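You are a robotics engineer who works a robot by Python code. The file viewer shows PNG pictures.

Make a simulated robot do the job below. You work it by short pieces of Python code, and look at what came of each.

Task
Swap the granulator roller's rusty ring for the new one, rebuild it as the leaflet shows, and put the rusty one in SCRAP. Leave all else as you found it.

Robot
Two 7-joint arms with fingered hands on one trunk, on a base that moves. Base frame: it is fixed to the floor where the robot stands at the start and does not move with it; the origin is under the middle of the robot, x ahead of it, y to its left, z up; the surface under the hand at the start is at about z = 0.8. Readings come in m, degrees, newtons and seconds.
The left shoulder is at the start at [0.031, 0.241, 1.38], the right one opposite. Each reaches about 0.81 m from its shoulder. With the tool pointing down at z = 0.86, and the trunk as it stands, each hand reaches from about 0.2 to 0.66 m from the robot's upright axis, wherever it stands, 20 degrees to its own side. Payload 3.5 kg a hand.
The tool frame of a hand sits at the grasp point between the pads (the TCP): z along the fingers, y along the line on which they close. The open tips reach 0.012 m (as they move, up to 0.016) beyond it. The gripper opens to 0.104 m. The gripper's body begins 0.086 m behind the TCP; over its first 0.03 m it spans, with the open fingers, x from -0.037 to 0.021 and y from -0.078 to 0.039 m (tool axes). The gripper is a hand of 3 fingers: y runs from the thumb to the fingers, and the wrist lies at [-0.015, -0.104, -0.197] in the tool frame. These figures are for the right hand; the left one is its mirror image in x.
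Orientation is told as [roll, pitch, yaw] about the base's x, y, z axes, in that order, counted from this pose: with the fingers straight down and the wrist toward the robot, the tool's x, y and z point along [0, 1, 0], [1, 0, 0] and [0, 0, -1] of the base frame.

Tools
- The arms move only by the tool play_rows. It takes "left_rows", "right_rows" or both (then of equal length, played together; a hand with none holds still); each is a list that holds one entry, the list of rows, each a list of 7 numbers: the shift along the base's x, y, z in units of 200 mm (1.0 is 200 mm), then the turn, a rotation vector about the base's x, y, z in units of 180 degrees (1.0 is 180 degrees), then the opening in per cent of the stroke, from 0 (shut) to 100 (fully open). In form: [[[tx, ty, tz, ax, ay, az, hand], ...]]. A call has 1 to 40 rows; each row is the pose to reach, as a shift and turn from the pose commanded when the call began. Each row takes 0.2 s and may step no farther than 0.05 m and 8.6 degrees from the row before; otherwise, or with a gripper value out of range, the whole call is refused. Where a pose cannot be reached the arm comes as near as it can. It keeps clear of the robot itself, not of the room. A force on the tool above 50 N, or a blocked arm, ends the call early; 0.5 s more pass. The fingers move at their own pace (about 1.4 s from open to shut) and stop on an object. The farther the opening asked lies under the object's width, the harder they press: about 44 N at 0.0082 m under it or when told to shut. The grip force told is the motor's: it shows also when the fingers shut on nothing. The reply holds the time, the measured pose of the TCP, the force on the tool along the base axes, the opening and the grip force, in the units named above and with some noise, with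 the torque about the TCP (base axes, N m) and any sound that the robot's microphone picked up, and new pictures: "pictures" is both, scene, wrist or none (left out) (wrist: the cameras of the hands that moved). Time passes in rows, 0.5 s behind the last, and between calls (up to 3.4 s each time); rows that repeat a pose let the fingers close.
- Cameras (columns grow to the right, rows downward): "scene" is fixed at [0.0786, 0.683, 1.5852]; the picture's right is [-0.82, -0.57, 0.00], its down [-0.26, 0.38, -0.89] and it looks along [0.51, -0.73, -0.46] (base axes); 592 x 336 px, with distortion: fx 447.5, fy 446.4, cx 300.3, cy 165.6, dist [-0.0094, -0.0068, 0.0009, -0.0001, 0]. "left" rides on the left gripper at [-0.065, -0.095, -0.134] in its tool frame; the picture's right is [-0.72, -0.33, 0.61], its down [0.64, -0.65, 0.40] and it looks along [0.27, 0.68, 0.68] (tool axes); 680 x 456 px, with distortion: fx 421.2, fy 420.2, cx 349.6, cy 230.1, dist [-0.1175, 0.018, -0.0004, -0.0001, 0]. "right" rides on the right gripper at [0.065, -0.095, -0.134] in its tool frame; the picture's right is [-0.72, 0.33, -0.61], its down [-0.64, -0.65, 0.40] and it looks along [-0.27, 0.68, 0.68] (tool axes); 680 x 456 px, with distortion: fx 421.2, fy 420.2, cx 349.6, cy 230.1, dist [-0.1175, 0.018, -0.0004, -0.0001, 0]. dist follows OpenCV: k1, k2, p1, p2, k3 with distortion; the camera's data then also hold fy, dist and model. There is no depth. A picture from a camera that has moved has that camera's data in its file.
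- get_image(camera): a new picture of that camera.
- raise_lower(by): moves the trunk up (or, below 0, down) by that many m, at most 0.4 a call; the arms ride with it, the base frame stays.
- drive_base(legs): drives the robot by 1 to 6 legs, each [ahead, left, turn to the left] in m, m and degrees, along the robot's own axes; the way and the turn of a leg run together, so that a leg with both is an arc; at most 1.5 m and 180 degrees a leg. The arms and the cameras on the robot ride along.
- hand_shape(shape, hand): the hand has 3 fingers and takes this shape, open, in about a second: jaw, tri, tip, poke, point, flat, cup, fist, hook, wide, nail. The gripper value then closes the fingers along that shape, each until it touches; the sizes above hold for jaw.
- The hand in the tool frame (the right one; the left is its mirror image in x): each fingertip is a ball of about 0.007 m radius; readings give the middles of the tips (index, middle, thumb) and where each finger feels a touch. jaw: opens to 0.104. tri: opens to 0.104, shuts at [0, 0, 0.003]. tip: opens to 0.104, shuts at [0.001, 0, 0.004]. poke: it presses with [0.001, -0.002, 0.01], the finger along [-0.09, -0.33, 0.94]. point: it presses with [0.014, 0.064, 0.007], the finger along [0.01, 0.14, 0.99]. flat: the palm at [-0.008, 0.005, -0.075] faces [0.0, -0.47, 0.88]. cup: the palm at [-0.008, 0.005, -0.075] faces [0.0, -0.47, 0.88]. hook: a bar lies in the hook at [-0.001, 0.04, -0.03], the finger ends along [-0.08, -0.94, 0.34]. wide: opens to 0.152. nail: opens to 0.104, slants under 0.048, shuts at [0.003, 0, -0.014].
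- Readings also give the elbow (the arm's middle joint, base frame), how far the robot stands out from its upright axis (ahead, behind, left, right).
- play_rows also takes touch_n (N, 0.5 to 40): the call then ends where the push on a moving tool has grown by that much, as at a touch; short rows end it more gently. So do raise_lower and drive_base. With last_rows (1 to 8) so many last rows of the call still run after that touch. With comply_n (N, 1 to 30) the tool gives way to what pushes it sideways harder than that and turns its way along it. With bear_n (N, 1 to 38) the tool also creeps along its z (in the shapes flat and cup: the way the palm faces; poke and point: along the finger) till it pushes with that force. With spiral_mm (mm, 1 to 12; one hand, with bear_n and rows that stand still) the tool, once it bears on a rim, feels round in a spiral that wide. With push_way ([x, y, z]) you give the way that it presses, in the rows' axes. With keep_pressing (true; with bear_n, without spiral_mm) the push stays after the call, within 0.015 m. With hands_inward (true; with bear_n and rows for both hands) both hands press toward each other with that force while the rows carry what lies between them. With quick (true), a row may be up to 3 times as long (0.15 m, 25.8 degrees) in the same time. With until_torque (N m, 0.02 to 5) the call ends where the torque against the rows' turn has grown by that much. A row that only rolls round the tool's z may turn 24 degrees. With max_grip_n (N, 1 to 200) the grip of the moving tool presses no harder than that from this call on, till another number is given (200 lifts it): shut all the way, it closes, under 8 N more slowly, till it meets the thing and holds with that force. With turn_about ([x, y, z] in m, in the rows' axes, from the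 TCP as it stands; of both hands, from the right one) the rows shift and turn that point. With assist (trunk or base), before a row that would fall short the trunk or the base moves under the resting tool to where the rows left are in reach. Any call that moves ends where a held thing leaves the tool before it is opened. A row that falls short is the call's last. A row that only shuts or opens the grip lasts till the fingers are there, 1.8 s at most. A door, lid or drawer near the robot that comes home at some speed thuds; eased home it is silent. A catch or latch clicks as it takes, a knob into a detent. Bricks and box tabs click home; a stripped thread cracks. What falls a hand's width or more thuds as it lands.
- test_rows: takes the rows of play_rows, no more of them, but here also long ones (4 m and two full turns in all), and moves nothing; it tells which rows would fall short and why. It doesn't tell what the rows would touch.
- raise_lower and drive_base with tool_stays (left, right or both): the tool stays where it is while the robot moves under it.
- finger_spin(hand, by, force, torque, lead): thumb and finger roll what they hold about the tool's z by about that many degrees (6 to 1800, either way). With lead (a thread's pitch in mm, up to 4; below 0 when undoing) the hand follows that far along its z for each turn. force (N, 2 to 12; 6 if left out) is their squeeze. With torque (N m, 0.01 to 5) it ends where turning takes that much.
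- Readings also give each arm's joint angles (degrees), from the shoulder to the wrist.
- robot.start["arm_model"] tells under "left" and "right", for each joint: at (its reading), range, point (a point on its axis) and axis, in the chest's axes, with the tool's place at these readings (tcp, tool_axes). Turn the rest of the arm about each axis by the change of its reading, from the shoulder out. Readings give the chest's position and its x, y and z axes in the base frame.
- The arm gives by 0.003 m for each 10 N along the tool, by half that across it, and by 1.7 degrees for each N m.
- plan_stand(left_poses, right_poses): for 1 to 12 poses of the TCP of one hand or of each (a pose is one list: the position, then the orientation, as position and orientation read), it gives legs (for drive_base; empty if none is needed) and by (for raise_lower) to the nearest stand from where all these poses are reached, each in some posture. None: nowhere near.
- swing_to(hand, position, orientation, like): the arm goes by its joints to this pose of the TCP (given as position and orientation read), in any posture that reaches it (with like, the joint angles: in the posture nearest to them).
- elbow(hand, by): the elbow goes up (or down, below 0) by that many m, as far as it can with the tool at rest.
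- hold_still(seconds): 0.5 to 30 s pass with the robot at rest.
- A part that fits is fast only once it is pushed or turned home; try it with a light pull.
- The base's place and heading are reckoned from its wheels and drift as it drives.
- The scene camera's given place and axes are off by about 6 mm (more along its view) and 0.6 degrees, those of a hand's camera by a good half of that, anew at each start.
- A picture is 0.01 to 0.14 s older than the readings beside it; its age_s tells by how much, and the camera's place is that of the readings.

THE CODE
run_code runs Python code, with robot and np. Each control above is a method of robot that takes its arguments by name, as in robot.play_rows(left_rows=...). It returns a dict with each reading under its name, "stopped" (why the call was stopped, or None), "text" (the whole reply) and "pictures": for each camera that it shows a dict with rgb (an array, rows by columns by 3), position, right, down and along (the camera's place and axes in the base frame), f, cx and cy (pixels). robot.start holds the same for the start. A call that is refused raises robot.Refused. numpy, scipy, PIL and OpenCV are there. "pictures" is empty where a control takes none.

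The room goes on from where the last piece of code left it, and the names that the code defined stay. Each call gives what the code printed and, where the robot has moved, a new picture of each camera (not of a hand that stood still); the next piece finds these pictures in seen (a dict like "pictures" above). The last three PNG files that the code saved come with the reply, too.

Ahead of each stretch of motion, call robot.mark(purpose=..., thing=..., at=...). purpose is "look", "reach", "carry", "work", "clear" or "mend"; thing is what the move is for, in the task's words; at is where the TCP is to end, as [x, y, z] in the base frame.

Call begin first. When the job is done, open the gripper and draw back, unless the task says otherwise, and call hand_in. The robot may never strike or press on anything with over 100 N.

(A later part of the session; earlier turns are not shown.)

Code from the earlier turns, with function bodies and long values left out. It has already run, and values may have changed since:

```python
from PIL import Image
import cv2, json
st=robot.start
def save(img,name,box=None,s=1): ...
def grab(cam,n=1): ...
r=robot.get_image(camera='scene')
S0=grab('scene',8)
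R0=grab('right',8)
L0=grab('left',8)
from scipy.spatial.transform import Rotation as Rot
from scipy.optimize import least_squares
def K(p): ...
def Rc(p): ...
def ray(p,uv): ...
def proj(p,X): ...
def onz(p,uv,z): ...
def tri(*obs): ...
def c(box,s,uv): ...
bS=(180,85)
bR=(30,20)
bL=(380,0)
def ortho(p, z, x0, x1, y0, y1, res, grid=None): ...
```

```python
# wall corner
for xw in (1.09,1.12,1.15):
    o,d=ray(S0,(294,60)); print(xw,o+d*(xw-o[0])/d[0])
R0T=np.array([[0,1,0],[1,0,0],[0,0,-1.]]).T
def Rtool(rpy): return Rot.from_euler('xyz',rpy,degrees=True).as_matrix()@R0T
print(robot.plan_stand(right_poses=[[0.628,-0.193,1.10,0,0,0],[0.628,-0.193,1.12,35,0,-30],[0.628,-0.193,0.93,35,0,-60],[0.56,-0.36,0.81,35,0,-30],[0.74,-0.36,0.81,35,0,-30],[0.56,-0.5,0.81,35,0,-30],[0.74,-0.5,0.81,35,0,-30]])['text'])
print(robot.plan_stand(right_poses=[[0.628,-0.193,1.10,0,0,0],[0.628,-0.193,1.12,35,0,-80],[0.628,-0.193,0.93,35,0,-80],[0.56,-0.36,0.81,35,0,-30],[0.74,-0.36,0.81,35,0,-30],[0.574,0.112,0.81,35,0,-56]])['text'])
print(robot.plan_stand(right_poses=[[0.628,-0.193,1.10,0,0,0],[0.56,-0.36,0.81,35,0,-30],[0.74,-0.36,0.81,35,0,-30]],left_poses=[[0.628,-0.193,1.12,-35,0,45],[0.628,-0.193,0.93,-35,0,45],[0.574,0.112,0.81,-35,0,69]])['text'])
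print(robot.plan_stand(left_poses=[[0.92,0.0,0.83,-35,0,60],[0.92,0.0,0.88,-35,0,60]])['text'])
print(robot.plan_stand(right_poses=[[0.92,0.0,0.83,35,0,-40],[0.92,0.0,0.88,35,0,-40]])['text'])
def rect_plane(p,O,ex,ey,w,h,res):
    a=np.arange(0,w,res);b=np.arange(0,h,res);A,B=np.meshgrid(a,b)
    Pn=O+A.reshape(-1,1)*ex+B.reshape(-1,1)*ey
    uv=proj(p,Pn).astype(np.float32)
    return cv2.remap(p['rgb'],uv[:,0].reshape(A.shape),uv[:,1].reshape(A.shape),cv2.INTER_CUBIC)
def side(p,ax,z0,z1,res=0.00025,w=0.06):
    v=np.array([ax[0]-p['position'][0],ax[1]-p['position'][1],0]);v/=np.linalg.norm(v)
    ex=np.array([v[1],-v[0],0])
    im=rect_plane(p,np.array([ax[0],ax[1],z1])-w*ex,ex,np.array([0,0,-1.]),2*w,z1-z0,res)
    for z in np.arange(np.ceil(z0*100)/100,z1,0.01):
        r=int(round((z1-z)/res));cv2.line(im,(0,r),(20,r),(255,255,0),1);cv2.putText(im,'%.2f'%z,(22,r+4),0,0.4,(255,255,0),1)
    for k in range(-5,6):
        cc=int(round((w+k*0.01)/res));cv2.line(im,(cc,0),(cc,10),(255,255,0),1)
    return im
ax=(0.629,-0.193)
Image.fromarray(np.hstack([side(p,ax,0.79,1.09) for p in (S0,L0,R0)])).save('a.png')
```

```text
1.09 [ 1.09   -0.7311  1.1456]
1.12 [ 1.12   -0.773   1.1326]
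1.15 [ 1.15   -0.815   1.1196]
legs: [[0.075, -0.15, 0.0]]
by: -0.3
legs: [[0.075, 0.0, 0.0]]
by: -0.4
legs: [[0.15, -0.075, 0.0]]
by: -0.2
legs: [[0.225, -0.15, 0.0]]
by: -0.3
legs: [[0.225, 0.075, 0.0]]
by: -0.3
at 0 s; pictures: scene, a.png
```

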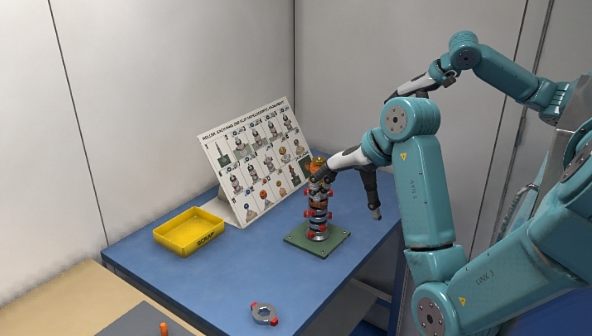

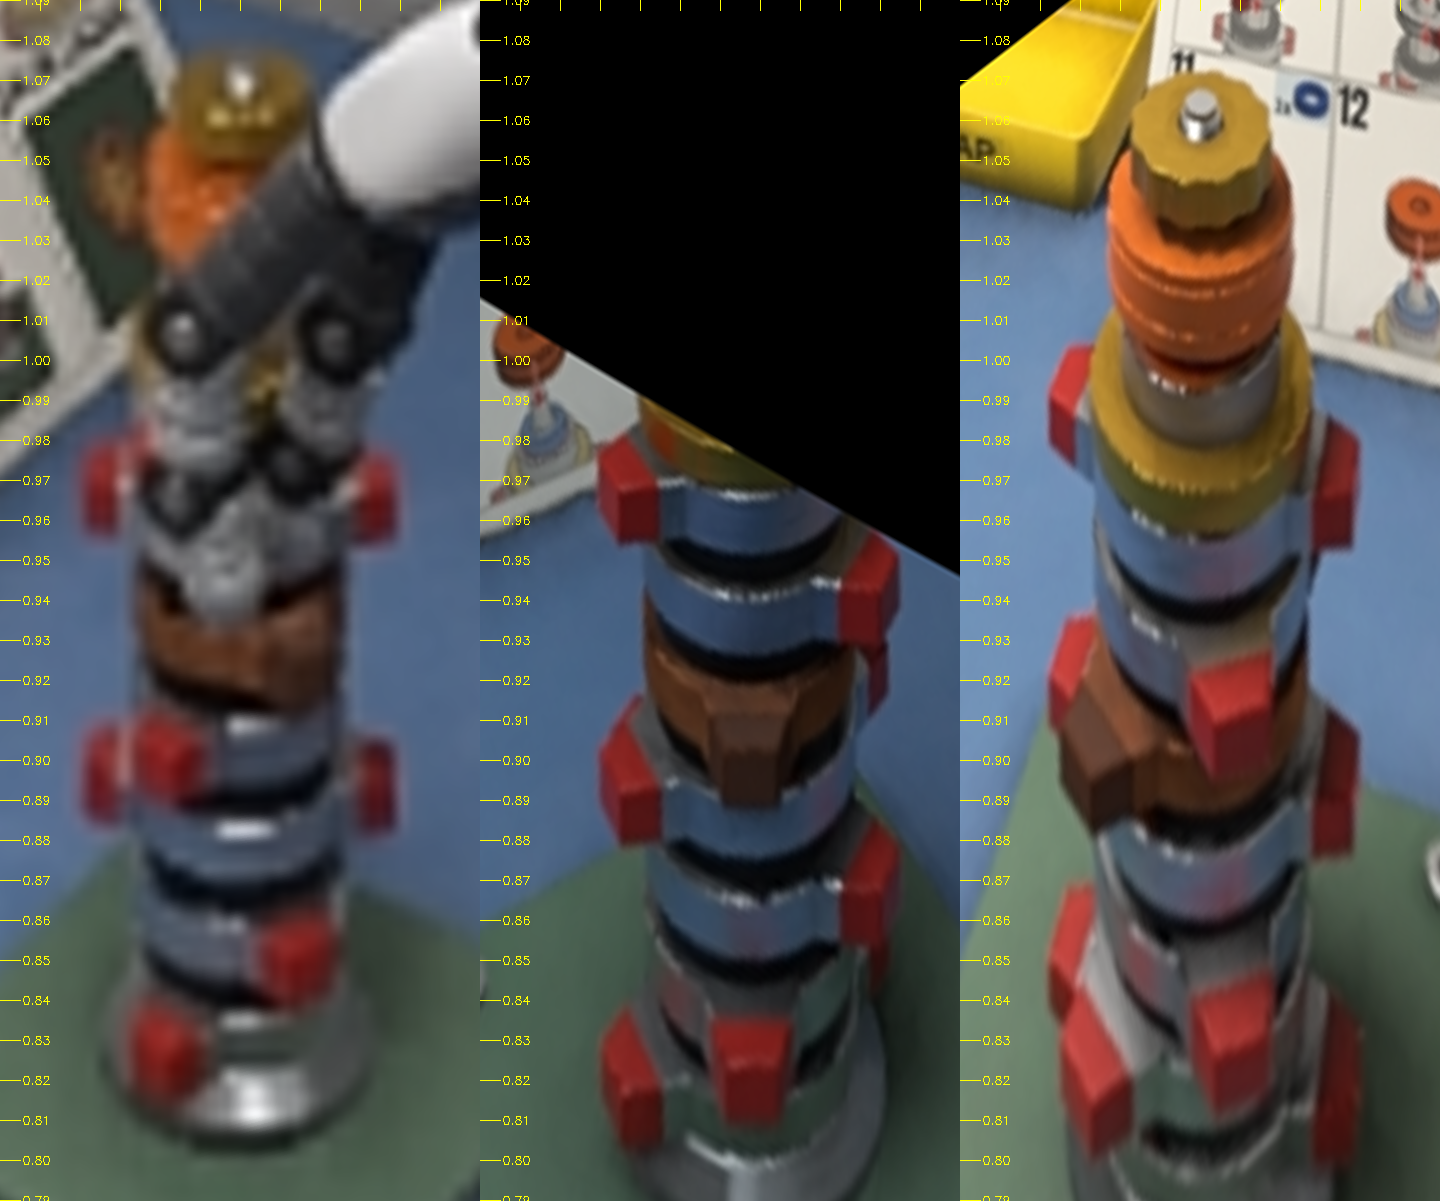

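```python
AM=st['arm_model']
def fk(side_,q,chestp,chestR,allp=False):
    m=AM[side_];R=np.eye(3);t=np.zeros(3);pts=[]
    for i in range(7):
        p=np.array(m['point'][i]);a=np.array(m['axis'][i]);a=a/np.linalg.norm(a)
        pts.append(chestp+chestR@(R@p+t))
        Ri=Rot.from_rotvec(a*np.radians(q[i]-m['at'][i])).as_matrix()
        t=R@(p-Ri@p)+t;R=R@Ri
    tcp=chestp+chestR@(R@np.array(m['tcp'])+t);Rt=chestR@R@np.array(m['tool_axes']).T
    return (tcp,Rt,pts) if allp else (tcp,Rt)
def ik(side_,pos,Rt,chestp,chestR,q0=None):
    m=AM[side_];rg=np.array(m['range']);q0=np.array(m['at'] if q0 is None else q0,float)
    q0=np.clip(q0,rg[:,0]+1,rg[:,1]-1);mid=rg.mean(1);half=(rg[:,1]-rg[:,0])/2
    def f(q):
        p,R=fk(side_,q,chestp,chestR)
        return np.r_[(p-pos)*1000,Rot.from_matrix(R@Rt.T).as_rotvec()*200,0.5*((q-mid)/half)**3]
    s=least_squares(f,q0,bounds=(rg[:,0],rg[:,1]),max_nfev=60)
    return s.x,np.linalg.norm(s.fun[:6]),fk(side_,s.x,chestp,chestR,True)[2][3]
print(fk('right',st['right_joint angles'],np.array(st['chest position']),np.array(st['chest axes']).T))
tests=[('right',[0.628,-0.193,1.10,0,0,0]),('right',[0.628,-0.193,1.10,0,0,-30]),('right',[0.628,-0.193,1.10,35,0,0]),('right',[0.628,-0.193,0.97,35,0,0]),('right',[0.628,-0.193,1.10,35,0,-45]),('right',[0.628,-0.193,0.93,35,0,-45]),('right',[0.628,-0.193,1.10,35,0,-85]),('right',[0.628,-0.193,0.93,35,0,-85]),('right',[0.628,-0.193,1.10,35,0,25]),('right',[0.628,-0.193,0.93,35,0,25]),
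 ('right',[0.55,-0.34,0.81,35,0,-30]),('right',[0.72,-0.34,0.81,35,0,-30]),('right',[0.55,-0.5,0.81,35,0,-30]),('right',[0.70,-0.5,0.81,35,0,-30]),('right',[0.55,-0.05,0.81,0,0,0]),('right',[0.65,-0.05,0.81,0,0,0]),('right',[0.574,0.112,0.81,35,0,-60]),('right',[0.574,0.112,0.81,35,0,49]),
 ('left',[0.628,-0.193,1.10,-35,0,45]),('left',[0.628,-0.193,0.93,-35,0,45]),('left',[0.574,0.112,0.81,-35,0,69])]
for cp in ([0.15,0,1.25],[0.2,0,1.18]):
    print(cp)
    for s_,ps in tests:
        q,e,el=ik(s_,np.array(ps[:3]),Rtool(ps[3:]),np.array(cp),np.eye(3),AM['right']['at'])
        print(s_,ps,np.round(q),round(e,1),np.round(el,2))
```

```text
(array([ 0.4564, -0.3377,  1.1478]), array([[ 0.0014,  0.9999,  0.0014],
       [ 1.    , -0.0014, -0.001 ],
       [-0.001 ,  0.0014, -0.9999]]))
[0.15, 0, 1.25]
right [0.628, -0.193, 1.1, 0, 0, 0] [ 76.  46. -63. 116.  54. -92.  60.] 0.0 [ 0.39 -0.44  1.21]
right [0.628, -0.193, 1.1, 0, 0, -30] [  90.   39.  -80.  112.   56. -105.   95.] 0.0 [ 0.42 -0.41  1.25]
right [0.628, -0.193, 1.1, 35, 0, 0] [ 45.  53. -30. 115.  68. -69.  55.] 0.0 [ 0.32 -0.47  1.13]
right [0.628, -0.193, 0.97, 35, 0, 0] [ 25.  47. -28. 109.  57. -56.  46.] 0.0 [ 0.28 -0.45  1.07]
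right [0.628, -0.193, 1.1, 35, 0, -45] [  49.   42.  -41.  130.   27. -103.  108.] 0.0 [ 0.36 -0.43  1.11]
right [0.628, -0.193, 0.93, 35, 0, -45] [ 10.  22. -23. 120.  -4. -79.  86.] 0.0 [ 0.24 -0.34  0.97]
right [0.628, -0.193, 1.1, 35, 0, -85] [  32.  -17.  -17.  117.  -57. -114.   77.] 0.0 [ 0.34 -0.15  1.02]
right [0.628, -0.193, 0.93, 35, 0, -85] [ 13.  -5. -23. 107. -46. -98. 105.] 0.0 [ 0.26 -0.2   0.96]
right [0.628, -0.193, 1.1, 35, 0, 25] [ 53.  49. -35.  96.  92. -73.  19.] 0.0 [ 0.35 -0.46  1.14]
right [0.628, -0.193, 0.93, 35, 0, 25] [ 35.  44. -36.  87.  87. -59.   1.] 0.0 [ 0.32 -0.44  1.07]
right [0.55, -0.34, 0.81, 35, 0, -30] [-17.  48. -10. 105.  25. -30.  72.] 0.0 [ 0.14 -0.46  1.05]
right [0.72, -0.34, 0.81, 35, 0, -30] [ 24.  37. -28.  68.  44. -31.  49.] 0.0 [ 0.3  -0.41  1.03]
right [0.55, -0.5, 0.81, 35, 0, -30] [-15.  50.   7.  79.  85. -30.   7.] 0.0 [ 0.15 -0.47  1.06]
right [0.7, -0.5, 0.81, 35, 0, -30] [ 32.  35.   3.  36.  71. -42. -12.] 0.0 [ 0.32 -0.41  1.06]
right [0.55, -0.05, 0.81, 0, 0, 0] [ 28.  19. -65. 103.  -1. -82.  66.] 0.0 [ 0.32 -0.31  1.  ]
right [0.65, -0.05, 0.81, 0, 0, 0] [ 38.  12. -61.  80.   7. -70.  59.] 0.0 [ 0.37 -0.28  1.02]
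right [0.574, 0.112, 0.81, 35, 0, -60] [ 26. -20. -68.  58. -32. -88. 142.] 0.0 [ 0.3  -0.11  1.01]
right [0.574, 0.112, 0.81, 35, 0, 49] [ 46.   1. -66.  49.  88. -46. -17.] 0.0 [ 0.4  -0.22  1.05]
left [0.628, -0.193, 1.1, -35, 0, 45] [ 90. -22. -89.  68.  41. -97. 144.] 0.0 [0.44 0.1  1.25]
left [0.628, -0.193, 0.93, -35, 0, 45] [ 60. -23. -90.  58.  12. -86. 143.] 2.8 [0.4  0.1  1.12]
left [0.574, 0.112, 0.81, -35, 0, 69] [  1.   1. -37.  99. -44. -81. 119.] 0.0 [0.2  0.23 0.95]
[0.2, 0, 1.18]
right [0.628, -0.193, 1.1, 0, 0, 0] [  89.   49.  -63.  123.   67. -100.   66.] 0.0 [ 0.44 -0.45  1.19]
right [0.628, -0.193, 1.1, 0, 0, -30] [ 122.   41. -104.  119.   79.  -95.  105.] 0.0 [ 0.43 -0.42  1.31]
right [0.628, -0.193, 1.1, 35, 0, 0] [ 50.  57. -24. 124.  75. -79.  64.] 0.0 [ 0.37 -0.49  1.09]
right [0.628, -0.193, 0.97, 35, 0, 0] [ 24.  55. -21. 125.  61. -65.  56.] 0.0 [ 0.32 -0.48  1.02]
right [0.628, -0.193, 1.1, 35, 0, -45] [  85.   55.  -67.  139.   53. -102.  130.] 0.0 [ 0.42 -0.47  1.18]
right [0.628, -0.193, 0.93, 35, 0, -45] [ 12.  27. -23. 137.   1. -97.  89.] 0.0 [ 0.3  -0.37  0.92]
right [0.628, -0.193, 1.1, 35, 0, -85] [ 114.   35.  -98.  124.   73. -115.  172.] 21.5 [ 0.46 -0.39  1.28]
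right [0.628, -0.193, 0.93, 35, 0, -85] [  10.  -11.  -23.  124.  -55. -106.   89.] 0.0 [ 0.3  -0.17  0.9 ]
right [0.628, -0.193, 1.1, 35, 0, 25] [ 56.  54. -29. 108.  96. -80.  31.] 0.0 [ 0.39 -0.47  1.09]
right [0.628, -0.193, 0.93, 35, 0, 25] [ 30.  52. -28. 106.  86. -63.  15.] 0.0 [ 0.34 -0.47  1.02]
right [0.55, -0.34, 0.81, 35, 0, -30] [-36.  50.   9. 125.  29. -38.  71.] 0.0 [ 0.13 -0.47  1.01]
right [0.72, -0.34, 0.81, 35, 0, -30] [ 13.  47. -19.  94.  38. -43.  62.] 0.0 [ 0.29 -0.45  0.98]
right [0.55, -0.5, 0.81, 35, 0, -30] [-24.  36.  36.  99.  70. -54.  12.] 0.0 [ 0.15 -0.43  0.96]
right [0.7, -0.5, 0.81, 35, 0, -30] [ 10.  46.   5.  72.  68. -47.  16.] 0.0 [ 0.29 -0.46  0.98]
right [0.55, -0.05, 0.81, 0, 0, 0] [ 24.  19. -61. 122.  -3. -99.  62.] 0.0 [ 0.35 -0.31  0.92]
right [0.65, -0.05, 0.81, 0, 0, 0] [ 45.  20. -69. 103.  15. -86.  69.] 0.0 [ 0.43 -0.32  0.98]
right [0.574, 0.112, 0.81, 35, 0, -60] [  15.  -20.  -64.   81.  -45. -100.  128.] 0.0 [ 0.3  -0.11  0.92]
right [0.574, 0.112, 0.81, 35, 0, 49] [ 45.  12. -67.  81.  72. -49.  12.] 0.0 [ 0.44 -0.28  0.97]
left [0.628, -0.193, 1.1, -35, 0, 45] [111. -22. -94.  77.  65. -96. 154.] 0.0 [0.47 0.1  1.28]
left [0.628, -0.193, 0.93, -35, 0, 45] [  59.  -23.  -81.   75.    6. -105.  137.] 0.0 [0.45 0.1  1.04]
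left [0.574, 0.112, 0.81, -35, 0, 69] [ -8.  -2. -38. 119. -50. -89. 107.] 0.0 [0.2  0.21 0.88]
at 0 s; pictures: none, as the robot has not moved
```

```python
def show(r,keys=('stopped','time','right_position','right_orientation','right_wrist_force','right_wrist_torque','right_gripper_width','right_finger_force','right_fingertips','right_joint angles')):
    global last
    last=r
    print(r['text'])
robot.mark(purpose='reach',thing='roller nut',at=[0.457,-0.335,1.147])
r=robot.raise_lower(by=-0.13,tool_stays='right');show(r)
```

```text
time: 2.7
left_position: [0.4099, 0.0634, 0.9852]
left_orientation: [0.0, 3.0, 0.0]
left_wrist_force: [0.9, -1.0, 0.4]
left_wrist_torque: [-0.01, -0.03, 0.02]
left_gripper_width: 0.1038
left_finger_force: 0.0
left_shape: jaw
left_fingertips: [[-0.0061, 0.058, 0.0037], [0.0119, 0.0598, 0.0038], [0.0004, -0.0593, 0.0014]]
left_joint angles: [23.0, -8.5, -31.1, 126.6, -17.3, -115.4, 20.9]
left_elbow: [0.1654, 0.1839, 0.9735]
right_position: [0.456, -0.3357, 1.1482]
right_orientation: [0.0, 0.0, 0.1]
right_wrist_force: [0.3, 0.3, 0.6]
right_wrist_torque: [-0.01, 0.04, 0.01]
right_gripper_width: 0.1038
right_finger_force: 0.1
right_shape: jaw
right_fingertips: [[0.0063, 0.0582, 0.0026], [-0.0106, 0.0585, 0.0044], [-0.0004, -0.0587, 0.0021]]
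right_joint angles: [52.0, 53.5, -11.4, 122.0, 58.7, -108.4, 33.6]
right_elbow: [0.2087, -0.4767, 1.1431]
trunk travel left (down, up): [-0.345, 0.409]
robot x, y, heading: [0.0034, -0.0029, -0.3]
stands out: [0.532, 0.24, 0.3, 0.557]
chest position: [0.0339, -0.0005, 1.2503]
chest axes: [[0.9955, 0.0, -0.0943], [0.0, 1.0, 0.0], [0.0943, 0.0, 0.9955]]
at 3 s; pictures: scene, left
```

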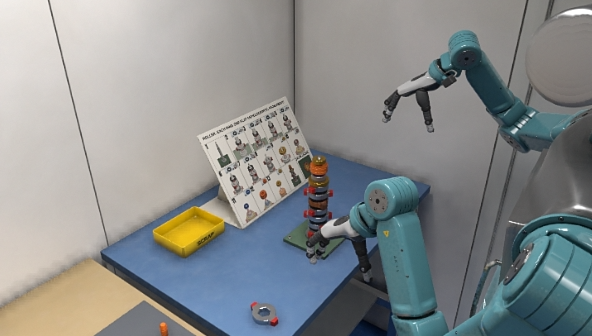

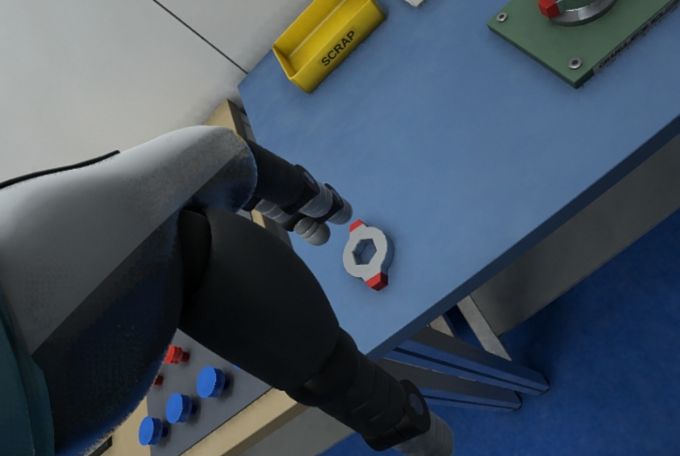

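```python
S1=grab('scene',8);L1=grab('left',6)
save(L1['rgb'],'a.png',(560,0,680,100),8)
Image.fromarray(np.hstack([side(S1,ax,0.79,1.09),ortho(L1,0.816,0.50,0.65,0.05,0.17,0.000125)[:1200]])).save('b.png')
robot.mark(purpose='reach',thing='roller nut',at=[0.566,-0.335,1.147])
r=robot.drive_base(legs=[[0.11,0,0]]);show(r)
```

```text
Traceback (most recent call last):
  File "code8", line 4, in <module>
    Image.fromarray(np.hstack([side(S1,ax,0.79,1.09),ortho(L1,0.816,0.50,0.65,0.05,0.17,0.000125)[:1200]])).save('b.png')
                    ~~~~~~~~~^^^^^^^^^^^^^^^^^^^^^^^^^^^^^^^^^^^^^^^^^^^^^^^^^^^^^^^^^^^^^^^^^^^^^^^^^^^^^
ValueError: all the input array dimensions except for the concatenation axis must match exactly, but along dimension 0, the array at index 0 has size 1201 and the array at index 1 has size 1200
at 3 s; pictures: a.png
```

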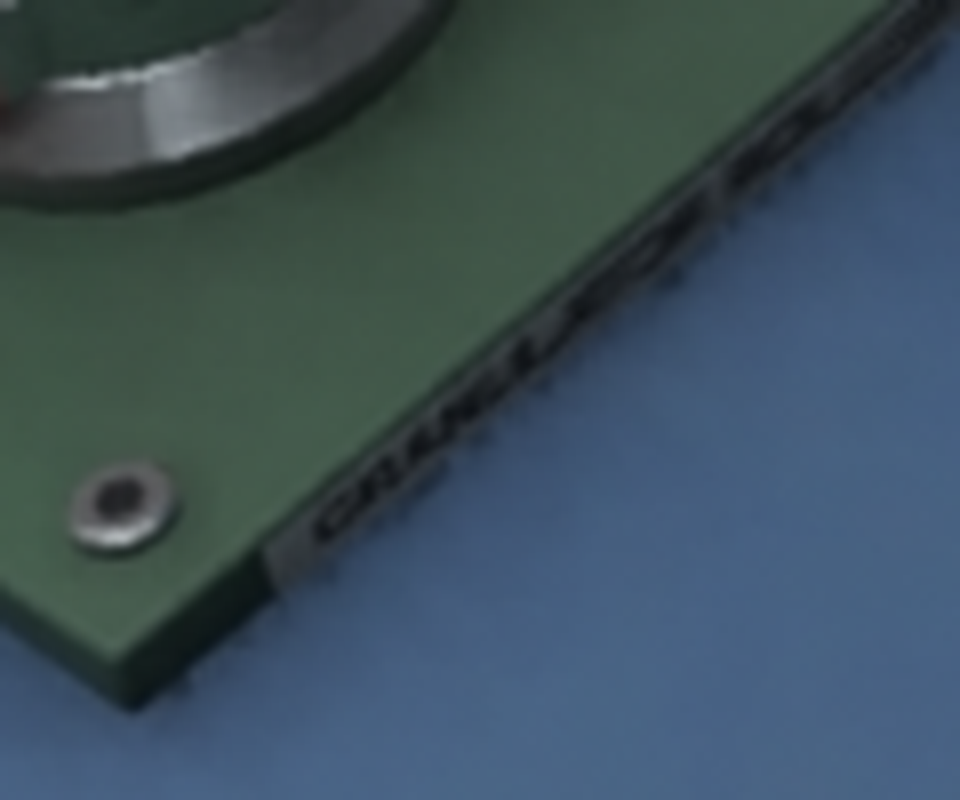

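```python
def hs(ims):
    h=max(i.shape[0] for i in ims)
    return np.hstack([np.pad(i,((0,h-i.shape[0]),(0,0),(0,0))) for i in ims])
Image.fromarray(hs([side(S1,ax,0.79,1.09),ortho(L1,0.816,0.50,0.65,0.05,0.17,0.000125,0.02)])).save('b.png')
robot.mark(purpose='reach',thing='roller nut',at=[0.566,-0.335,1.147])
r=robot.drive_base(legs=[[0.11,0,0]]);show(r)
```

```text
time: 4.2
left_position: [0.5217, 0.0643, 0.9865]
left_orientation: [0.0, 2.8, 0.0]
left_wrist_force: [0.6, 0.7, -0.5]
left_wrist_torque: [0.02, 0.03, -0.03]
left_gripper_width: 0.1038
left_finger_force: 0.1
left_shape: jaw
left_fingertips: [[-0.0061, 0.058, 0.0037], [0.0119, 0.0598, 0.0038], [0.0004, -0.0593, 0.0014]]
left_joint angles: [22.9, -8.5, -31.2, 126.7, -17.3, -115.2, 20.9]
left_elbow: [0.2776, 0.1791, 0.9759]
right_position: [0.5691, -0.3362, 1.1465]
right_orientation: [0.0, 0.0, 0.2]
right_wrist_force: [-1.0, -0.1, -0.6]
right_wrist_torque: [0.03, 0.0, 0.0]
right_gripper_width: 0.1038
right_finger_force: 0.0
right_shape: jaw
right_fingertips: [[0.0063, 0.0582, 0.0026], [-0.0106, 0.0585, 0.0044], [-0.0004, -0.0587, 0.0021]]
right_joint angles: [51.9, 53.5, -11.4, 122.0, 58.6, -108.4, 33.6]
right_elbow: [0.319, -0.4806, 1.1432]
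trunk travel left (down, up): [-0.345, 0.409]
robot x, y, heading: [0.1127, -0.0034, -0.1]
stands out: [0.533, 0.24, 0.3, 0.558]
chest position: [0.1457, 0.001, 1.2517]
chest axes: [[0.9955, 0.0011, -0.0949], [-0.0011, 1.0, 0.0], [0.0949, 0.0001, 0.9955]]
at 4 s; pictures: scene, right, left, b.png
```

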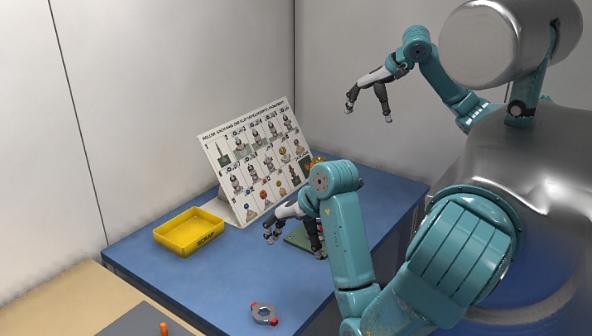

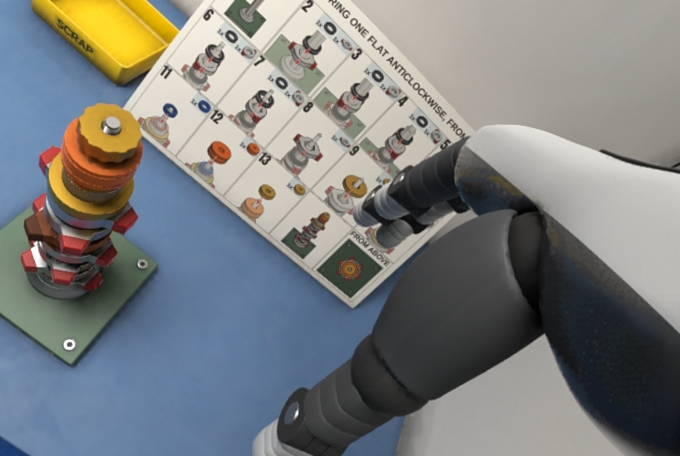

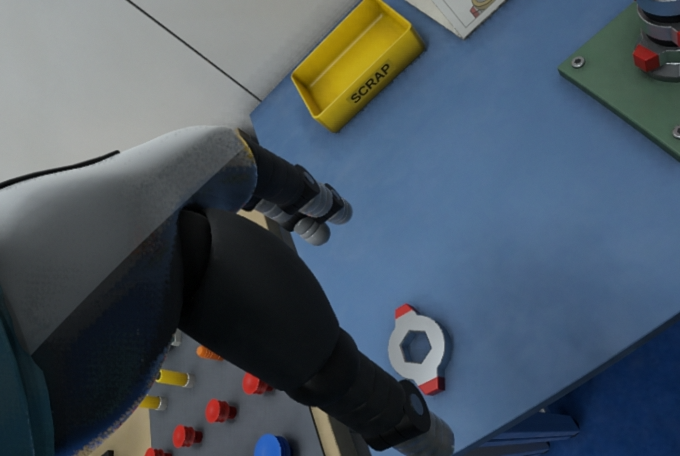

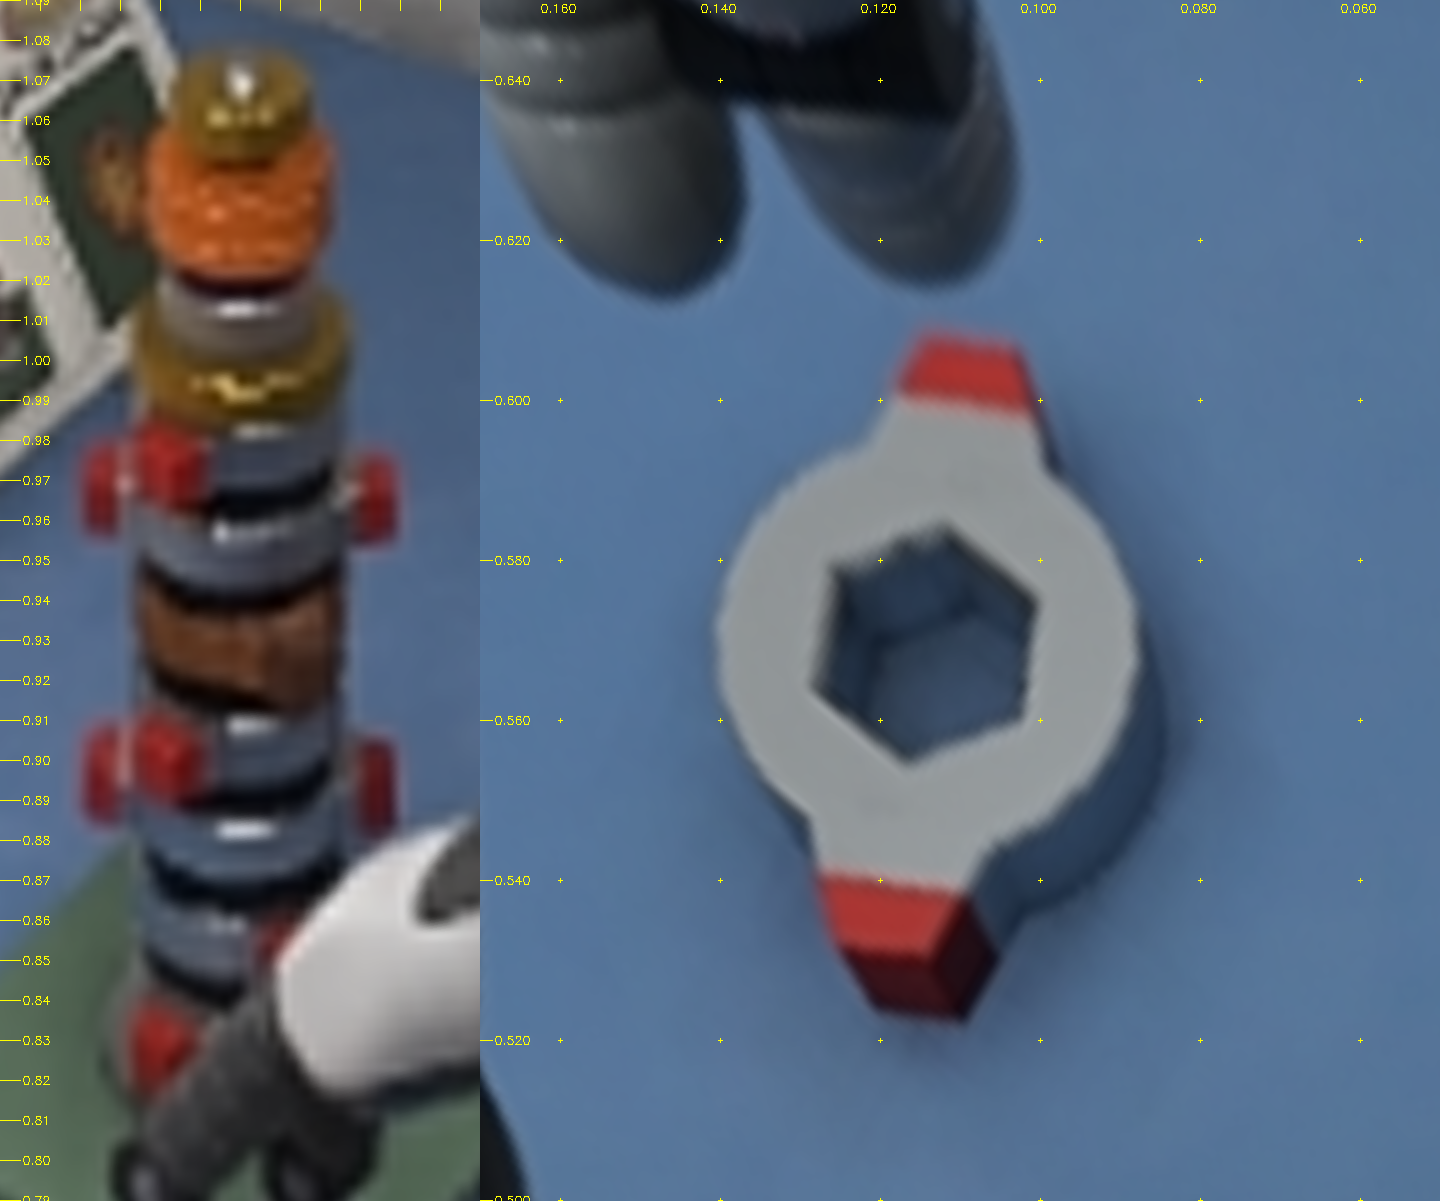

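```python
def grab(cam,n=6):
    acc=[];ps=[]
    for i in range(n):
        p=robot.get_image(camera=cam)['pictures'][cam]
        acc.append(p['rgb'].astype(np.float32));ps.append(np.r_[p['position'],p['right'],p['down'],p['along']])
    p=dict(p);p['rgb']=np.clip(np.mean(acc,0)+.5,0,255).astype(np.uint8)
    m=np.mean(ps,0);p['position']=m[:3];p['right']=m[3:6];p['down']=m[6:9];p['along']=m[9:];p['sd']=np.std(ps,0)
    return p
R2=grab('right',8);L2=grab('left',8)
print(R2['position'],R2['sd'],seen['right']['position'])
A=onz(R2,(124,106),0.802);B=onz(R2,(352,308),0.802);print(A,B)
ex=(B-A)/np.linalg.norm(B-A)
for ang in (62,):
    up=np.array([np.cos(np.radians(ang)),0,np.sin(np.radians(ang))])
    Image.fromarray(rect_plane(R2,A+0.30*up-0.01*ex,ex,-up,0.43,0.31,0.0003)).save('a.png')
    Image.fromarray(rect_plane(R0,A+0.30*up-0.01*ex,ex,-up,0.43,0.31,0.0003)).save('b.png')
save(R2['rgb'],'c.png',(0,90,170,370),4.5)
```

```text
[ 0.4749 -0.2719  1.2817] [0. 0. 0. 0. 0. 0. 0. 0. 0. 0. 0. 0.] [ 0.4749 -0.2719  1.2817]
[ 0.8505 -0.0947  0.802 ] [ 0.8362 -0.5234  0.802 ]
at 4 s; pictures: a.png, b.png, c.png
```

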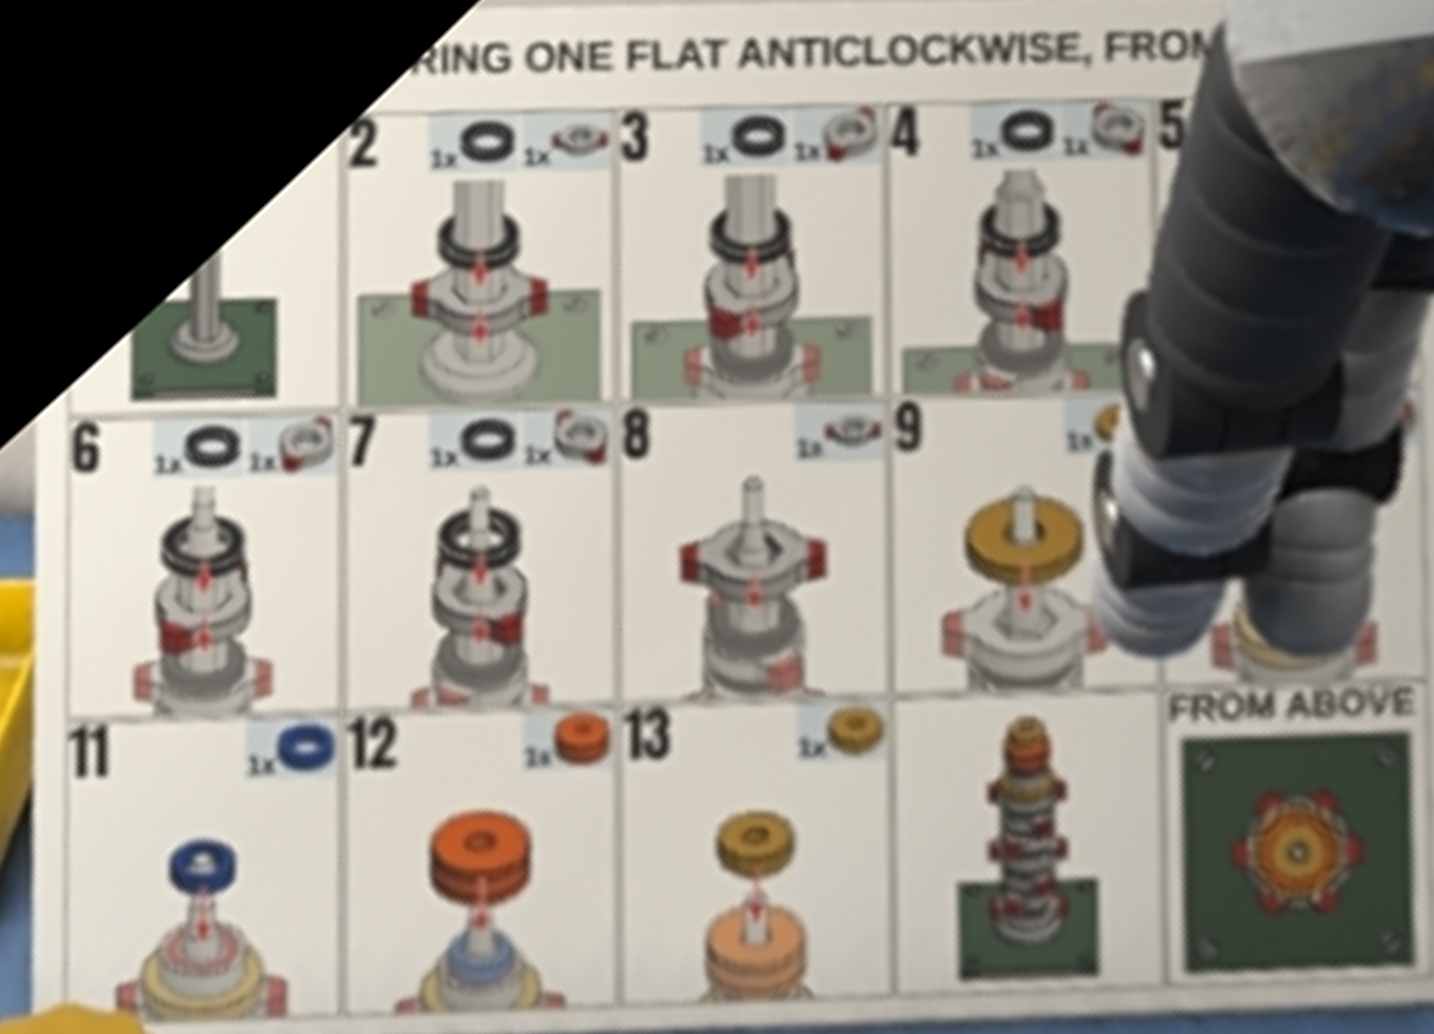

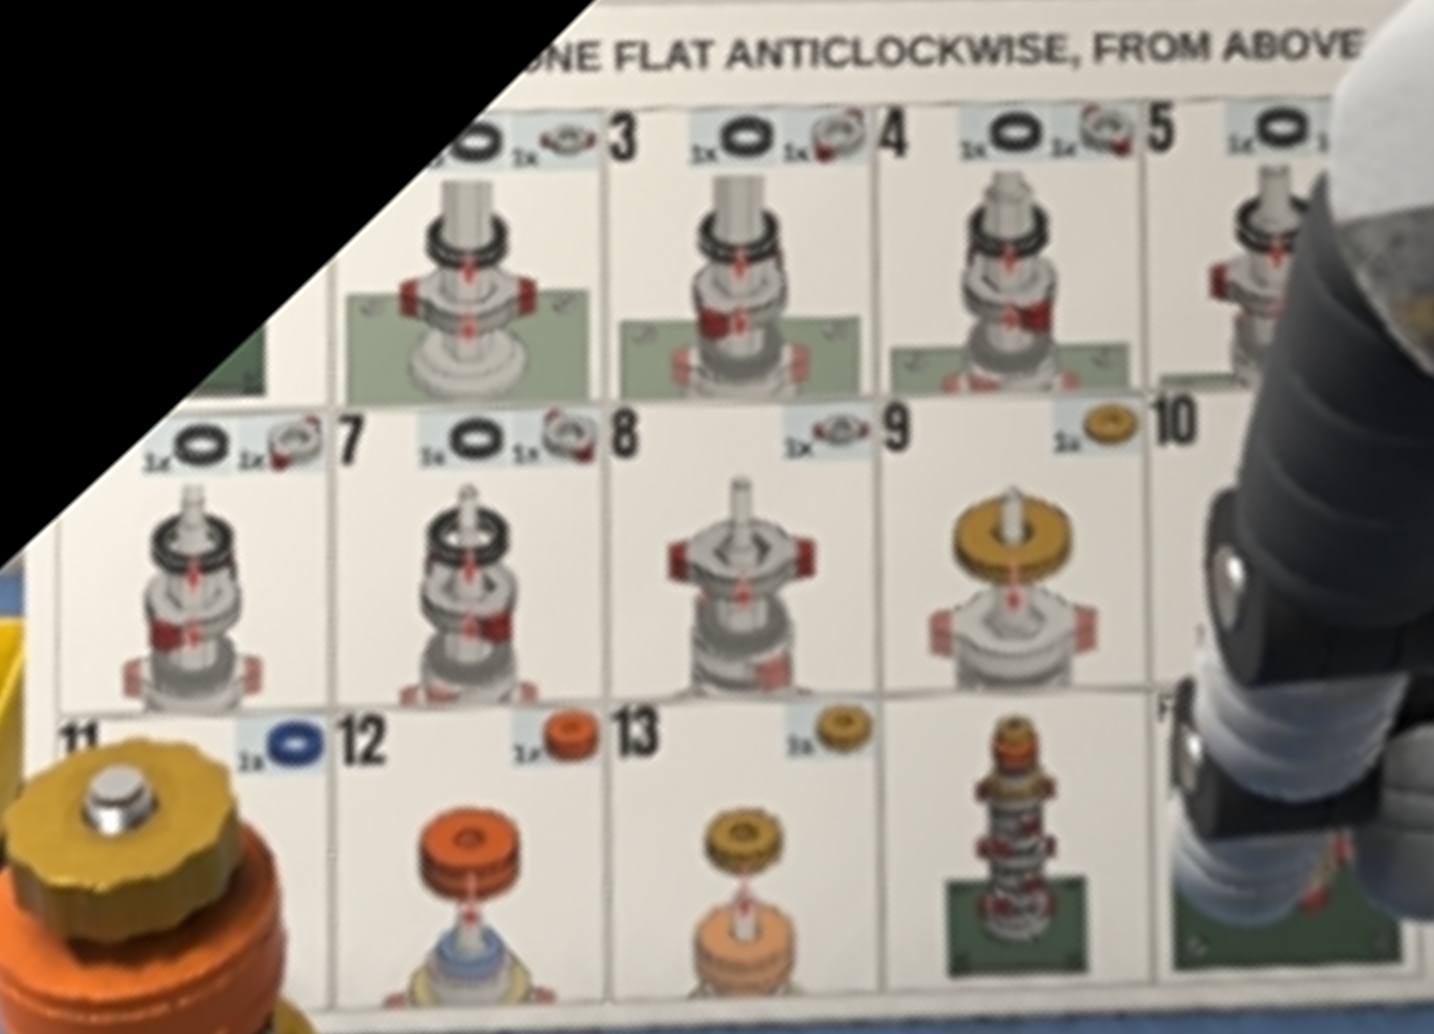

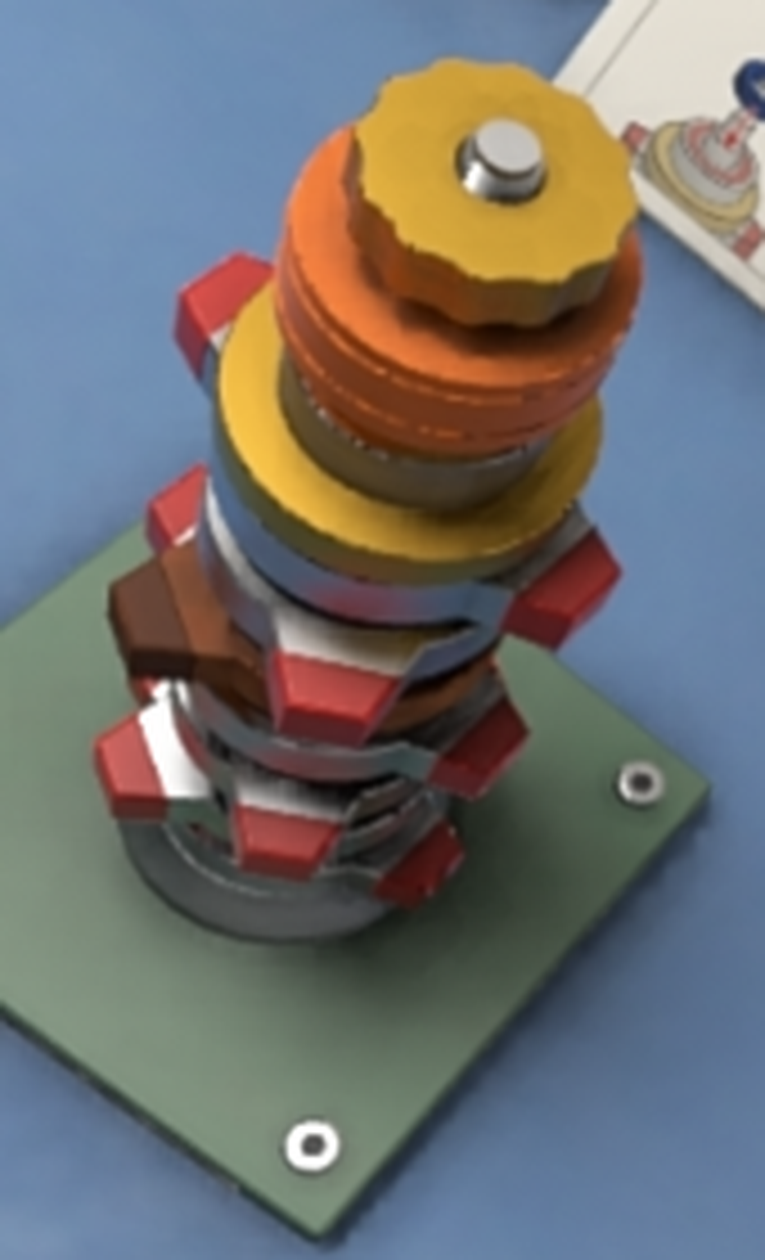

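```python
def pose(r,h='right'): return np.array(r[h+'_position']),Rtool(r[h+'_orientation'])
def overlay(p,curves,box=None,s=4,name=None,pts=None):
    img=p['rgb']
    if box is None: box=(0,0,img.shape[1],img.shape[0])
    box=[int(b) for b in box]
    im=np.array(Image.fromarray(img).crop(box).resize((int((box[2]-box[0])*s),int((box[3]-box[1])*s)),Image.BICUBIC))
    cols=[(0,255,0),(255,0,255),(0,255,255),(255,255,0),(255,255,255)]
    for i,cv in enumerate(curves):
        uv=(proj(p,cv)-box[:2]+.5)*s-.5
        if len(uv)==1: cv2.drawMarker(im,tuple(int(round(x)) for x in uv[0]),cols[i%5],cv2.MARKER_CROSS,9,1)
        else:
            for u in uv: cv2.circle(im,(int(round(u[0])),int(round(u[1]))),1,cols[i%5],-1)
    if name: Image.fromarray(im).save(name)
    return im
def circ(cn,r,n=48,nrm=(0,0,1)):
    nrm=np.array(nrm,float);nrm/=np.linalg.norm(nrm);a=np.cross(nrm,[0.01,1,0.02]);a/=np.linalg.norm(a);b=np.cross(nrm,a)
    t=np.linspace(0,2*np.pi,n,endpoint=False);return np.array(cn)+r*(np.outer(np.cos(t),a)+np.outer(np.sin(t),b))
def balls(p,r,h='right'):
    pos,R=pose(r,h);return [circ(pos+R@t,0.007,24,pos+R@t-p['position']) for t in np.array(r[h+'_fingertips'])]
overlay(R2,balls(last),(230,160,450,456),4,'a.png')
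b2=(0,90)
print('top',tri((R2,c(b2,4.5,(505,148))),(R0,c((90,30),6,(745,133)))))
print('bolt nr',tri((R2,c(b2,4.5,(312,1145))),(R0,c(bR,4,(438,971)))))
print('bolt fr',tri((R2,c(b2,4.5,(641,781))),(R0,c(bR,4,(667,729)))))
pos,R=pose(last);print(R.T@(R2['position']-pos),R.T@Rc(R2).T)
pos,R=pose(st);print(R.T@(R0['position']-pos),R.T@Rc(R0).T)
```

```text
Traceback (most recent call last):
  File "code11", line 21, in <module>
    overlay(R2,balls(last),(230,160,450,456),4,'a.png')
               ~~~~~^^^^^^
TypeError: balls() missing 1 required positional argument: 'r'
at 4 s; pictures: none, as the robot has not moved
```

```python
overlay(R2,balls(R2,last),(230,160,450,456),4,'a.png')
b2=(0,90)
print('top',tri((R2,c(b2,4.5,(505,148))),(R0,c((90,30),6,(745,133)))))
print('bolt nr',tri((R2,c(b2,4.5,(312,1145))),(R0,c(bR,4,(438,971)))))
print('bolt fr',tri((R2,c(b2,4.5,(641,781))),(R0,c(bR,4,(667,729)))))
pos,R=pose(last);print(R.T@(R2['position']-pos),R.T@Rc(R2).T)
pos,R=pose(st);print(R.T@(R0['position']-pos),R.T@Rc(R0).T)
```

```text
top (array([ 0.6343, -0.1923,  1.0588]), [array([-1.4, -1.7]), array([0.9, 1.4])])
bolt nr (array([ 0.5757, -0.2492,  0.81  ]), [array([-1.2, -0.9]), array([1. , 0.8])])
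bolt fr (array([ 0.6903, -0.2504,  0.8086]), [array([-1. , -0.8]), array([0.9, 0.7])])
[ 0.0646 -0.094  -0.1352] [[-0.7195 -0.6391 -0.2718]
 [ 0.3235 -0.6547  0.6831]
 [-0.6145  0.4036  0.6778]]
[ 0.0644 -0.095  -0.1349] [[-0.7188 -0.641  -0.2694]
 [ 0.3258 -0.6528  0.6839]
 [-0.6142  0.4038  0.678 ]]
at 4 s; pictures: a.png
```

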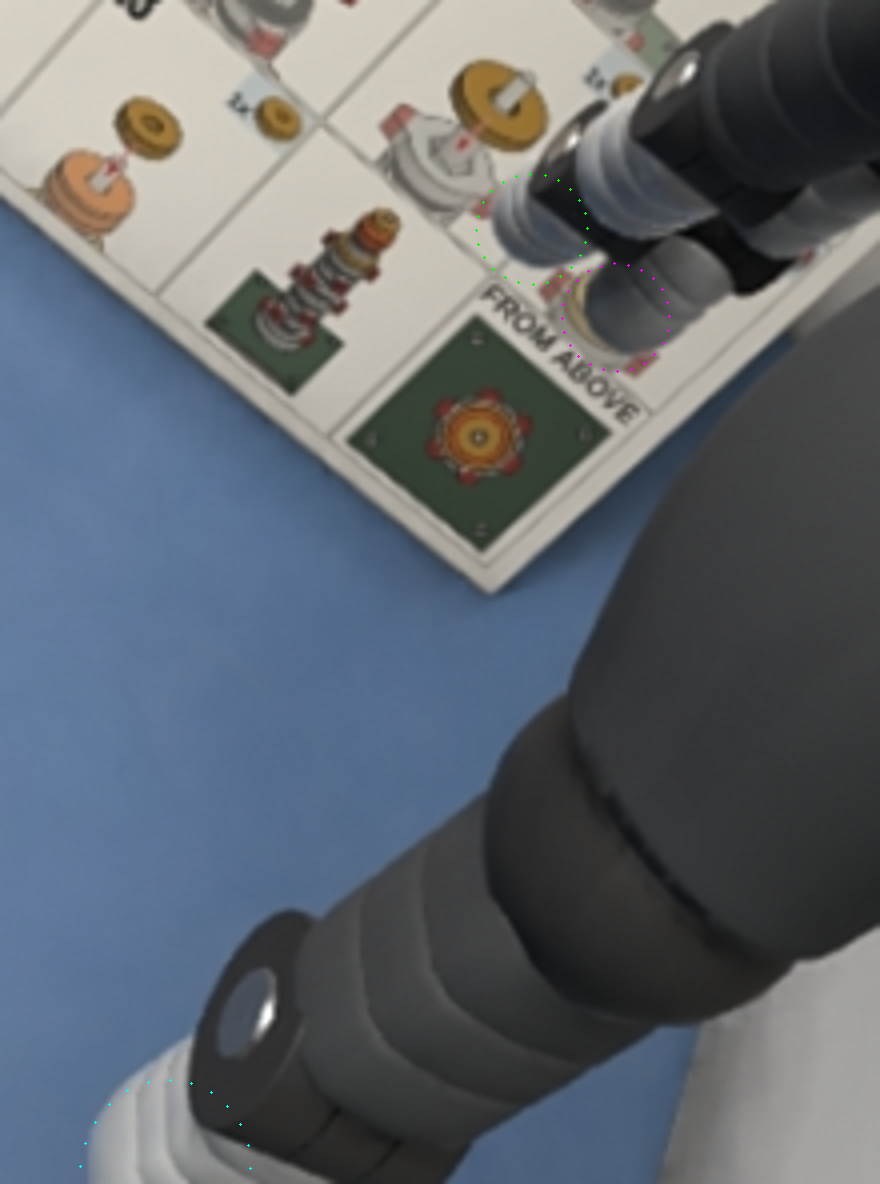

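```python
chp=np.array(last['chest position']);chR=np.array(last['chest axes']).T
CAM={}
for h,p in (('left',L2),('right',R2)):
    pos,R=pose(last,h);CAM[h]=(R.T@(p['position']-pos),R.T@Rc(p).T)
def camat(h,pos,R):
    t,M=CAM[h];A=R@M
    p=dict(R2);p['position']=pos+R@t;p['right']=A[:,0];p['down']=A[:,1];p['along']=A[:,2];return p
rng=np.random.default_rng(0);cands=[]
stack=np.array([[0.632,-0.192,z] for z in (0.90,1.0,1.11)])
for i in range(60000):
    pos=np.array([rng.uniform(0.55,0.75),rng.uniform(0.12,0.22),rng.uniform(1.0,1.12)])
    rpy=np.array([rng.uniform(-80,0),rng.uniform(-50,10),rng.uniform(-60,30)])
    p=camat('left',pos,Rtool(rpy))
    Xc=(stack-p['position'])@Rc(p).T
    if Xc[:,2].min()<0.1: continue
    uv=Xc[:,:2]/Xc[:,2:]*421+[349,230]
    if uv[:,0].min()<430 or uv[:,0].max()>630 or uv[:,1].min()<40 or uv[:,1].max()>350: continue
    d=np.linalg.norm(p['position']-stack[1]);cands.append((d+0.5*max(0,p['position'][2]-1.1),pos,rpy,p['position']))
cands.sort(key=lambda a:a[0]);print(len(cands))
for cst,pos,rpy,cp in cands[:14]:
    q,e,el=ik('left',pos,Rtool(rpy),chp,chR,last['left_joint angles'])
    print(round(cst,3),pos.round(3),rpy.round(),cp.round(2),q.round(),round(e,1),el.round(2))
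```

```text
4999
0.451 [0.633 0.121 1.053] [ -2. -40. -58.] [0.5  0.23 1.1 ] [ 28.  18.  -3. 105.  77. -69. -41.] 0.0 [0.3  0.33 1.  ]
0.451 [0.603 0.121 1.018] [-11. -46. -48.] [0.46 0.22 1.05] [ 15.  16.   1. 108.  82. -61. -45.] 0.0 [0.24 0.33 0.97]
0.455 [0.639 0.122 1.027] [-34. -43. -37.] [0.51 0.24 1.07] [ 27.  14.   1.  90.  90. -69. -40.] 0.0 [0.3  0.32 0.99]
0.456 [0.619 0.12  1.039] [-20. -49. -45.] [0.49 0.23 1.06] [ 21.  15.   2. 100.  90. -65. -47.] 0.0 [0.27 0.32 0.98]
0.456 [0.715 0.122 1.01 ] [-40. -31. -43.] [0.62 0.26 1.08] [ 56.  10.   1.  44.  82. -84. -49.] 0.0 [0.41 0.29 1.08]
0.457 [0.612 0.122 1.05 ] [ -1. -37. -59.] [0.48 0.23 1.1 ] [ 26.  20.  -3. 110.  76. -70. -38.] 0.0 [0.29 0.34 0.99]
0.458 [0.675 0.127 1.016] [-48. -26. -31.] [0.58 0.25 1.1 ] [ 41.  13.   0.  71.  84. -78. -27.] 0.0 [0.36 0.31 1.03]
0.458 [0.644 0.126 1.017] [-43. -48. -30.] [0.52 0.25 1.04] [ 26.  14.   2.  83. 100. -67. -49.] 0.0 [0.3  0.31 0.99]
0.458 [0.694 0.125 1.012] [-50. -35. -31.] [0.59 0.26 1.07] [ 44.  11.   3.  58.  90. -78. -41.] 0.0 [0.37 0.3  1.04]
0.458 [0.62  0.13  1.008] [-32. -47. -34.] [0.48 0.24 1.04] [ 19.  14.   4.  96.  92. -64. -46.] 0.0 [0.26 0.32 0.97]
0.459 [0.615 0.12  1.016] [-48. -33. -26.] [0.5  0.24 1.08] [ 23.  15.   2.  95.  87. -69. -24.] 0.0 [0.28 0.32 0.98]
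0.459 [0.587 0.121 1.03 ] [-48. -36. -17.] [0.45 0.22 1.08] [ 11.  15.   3. 111.  82. -57. -17.] 0.0 [0.22 0.32 0.96]
0.459 [0.692 0.124 1.007] [-46. -34. -37.] [0.6  0.26 1.07] [ 47.  12.  -0.  56.  90. -80. -44.] 0.0 [0.38 0.3  1.05]
0.462 [0.71  0.125 1.005] [-35. -41. -47.] [0.61 0.27 1.05] [ 54.  15. -11.  42. 103. -78. -63.] 0.0 [0.4  0.32 1.08]
at 4 s; pictures: none, as the robot has not moved
```

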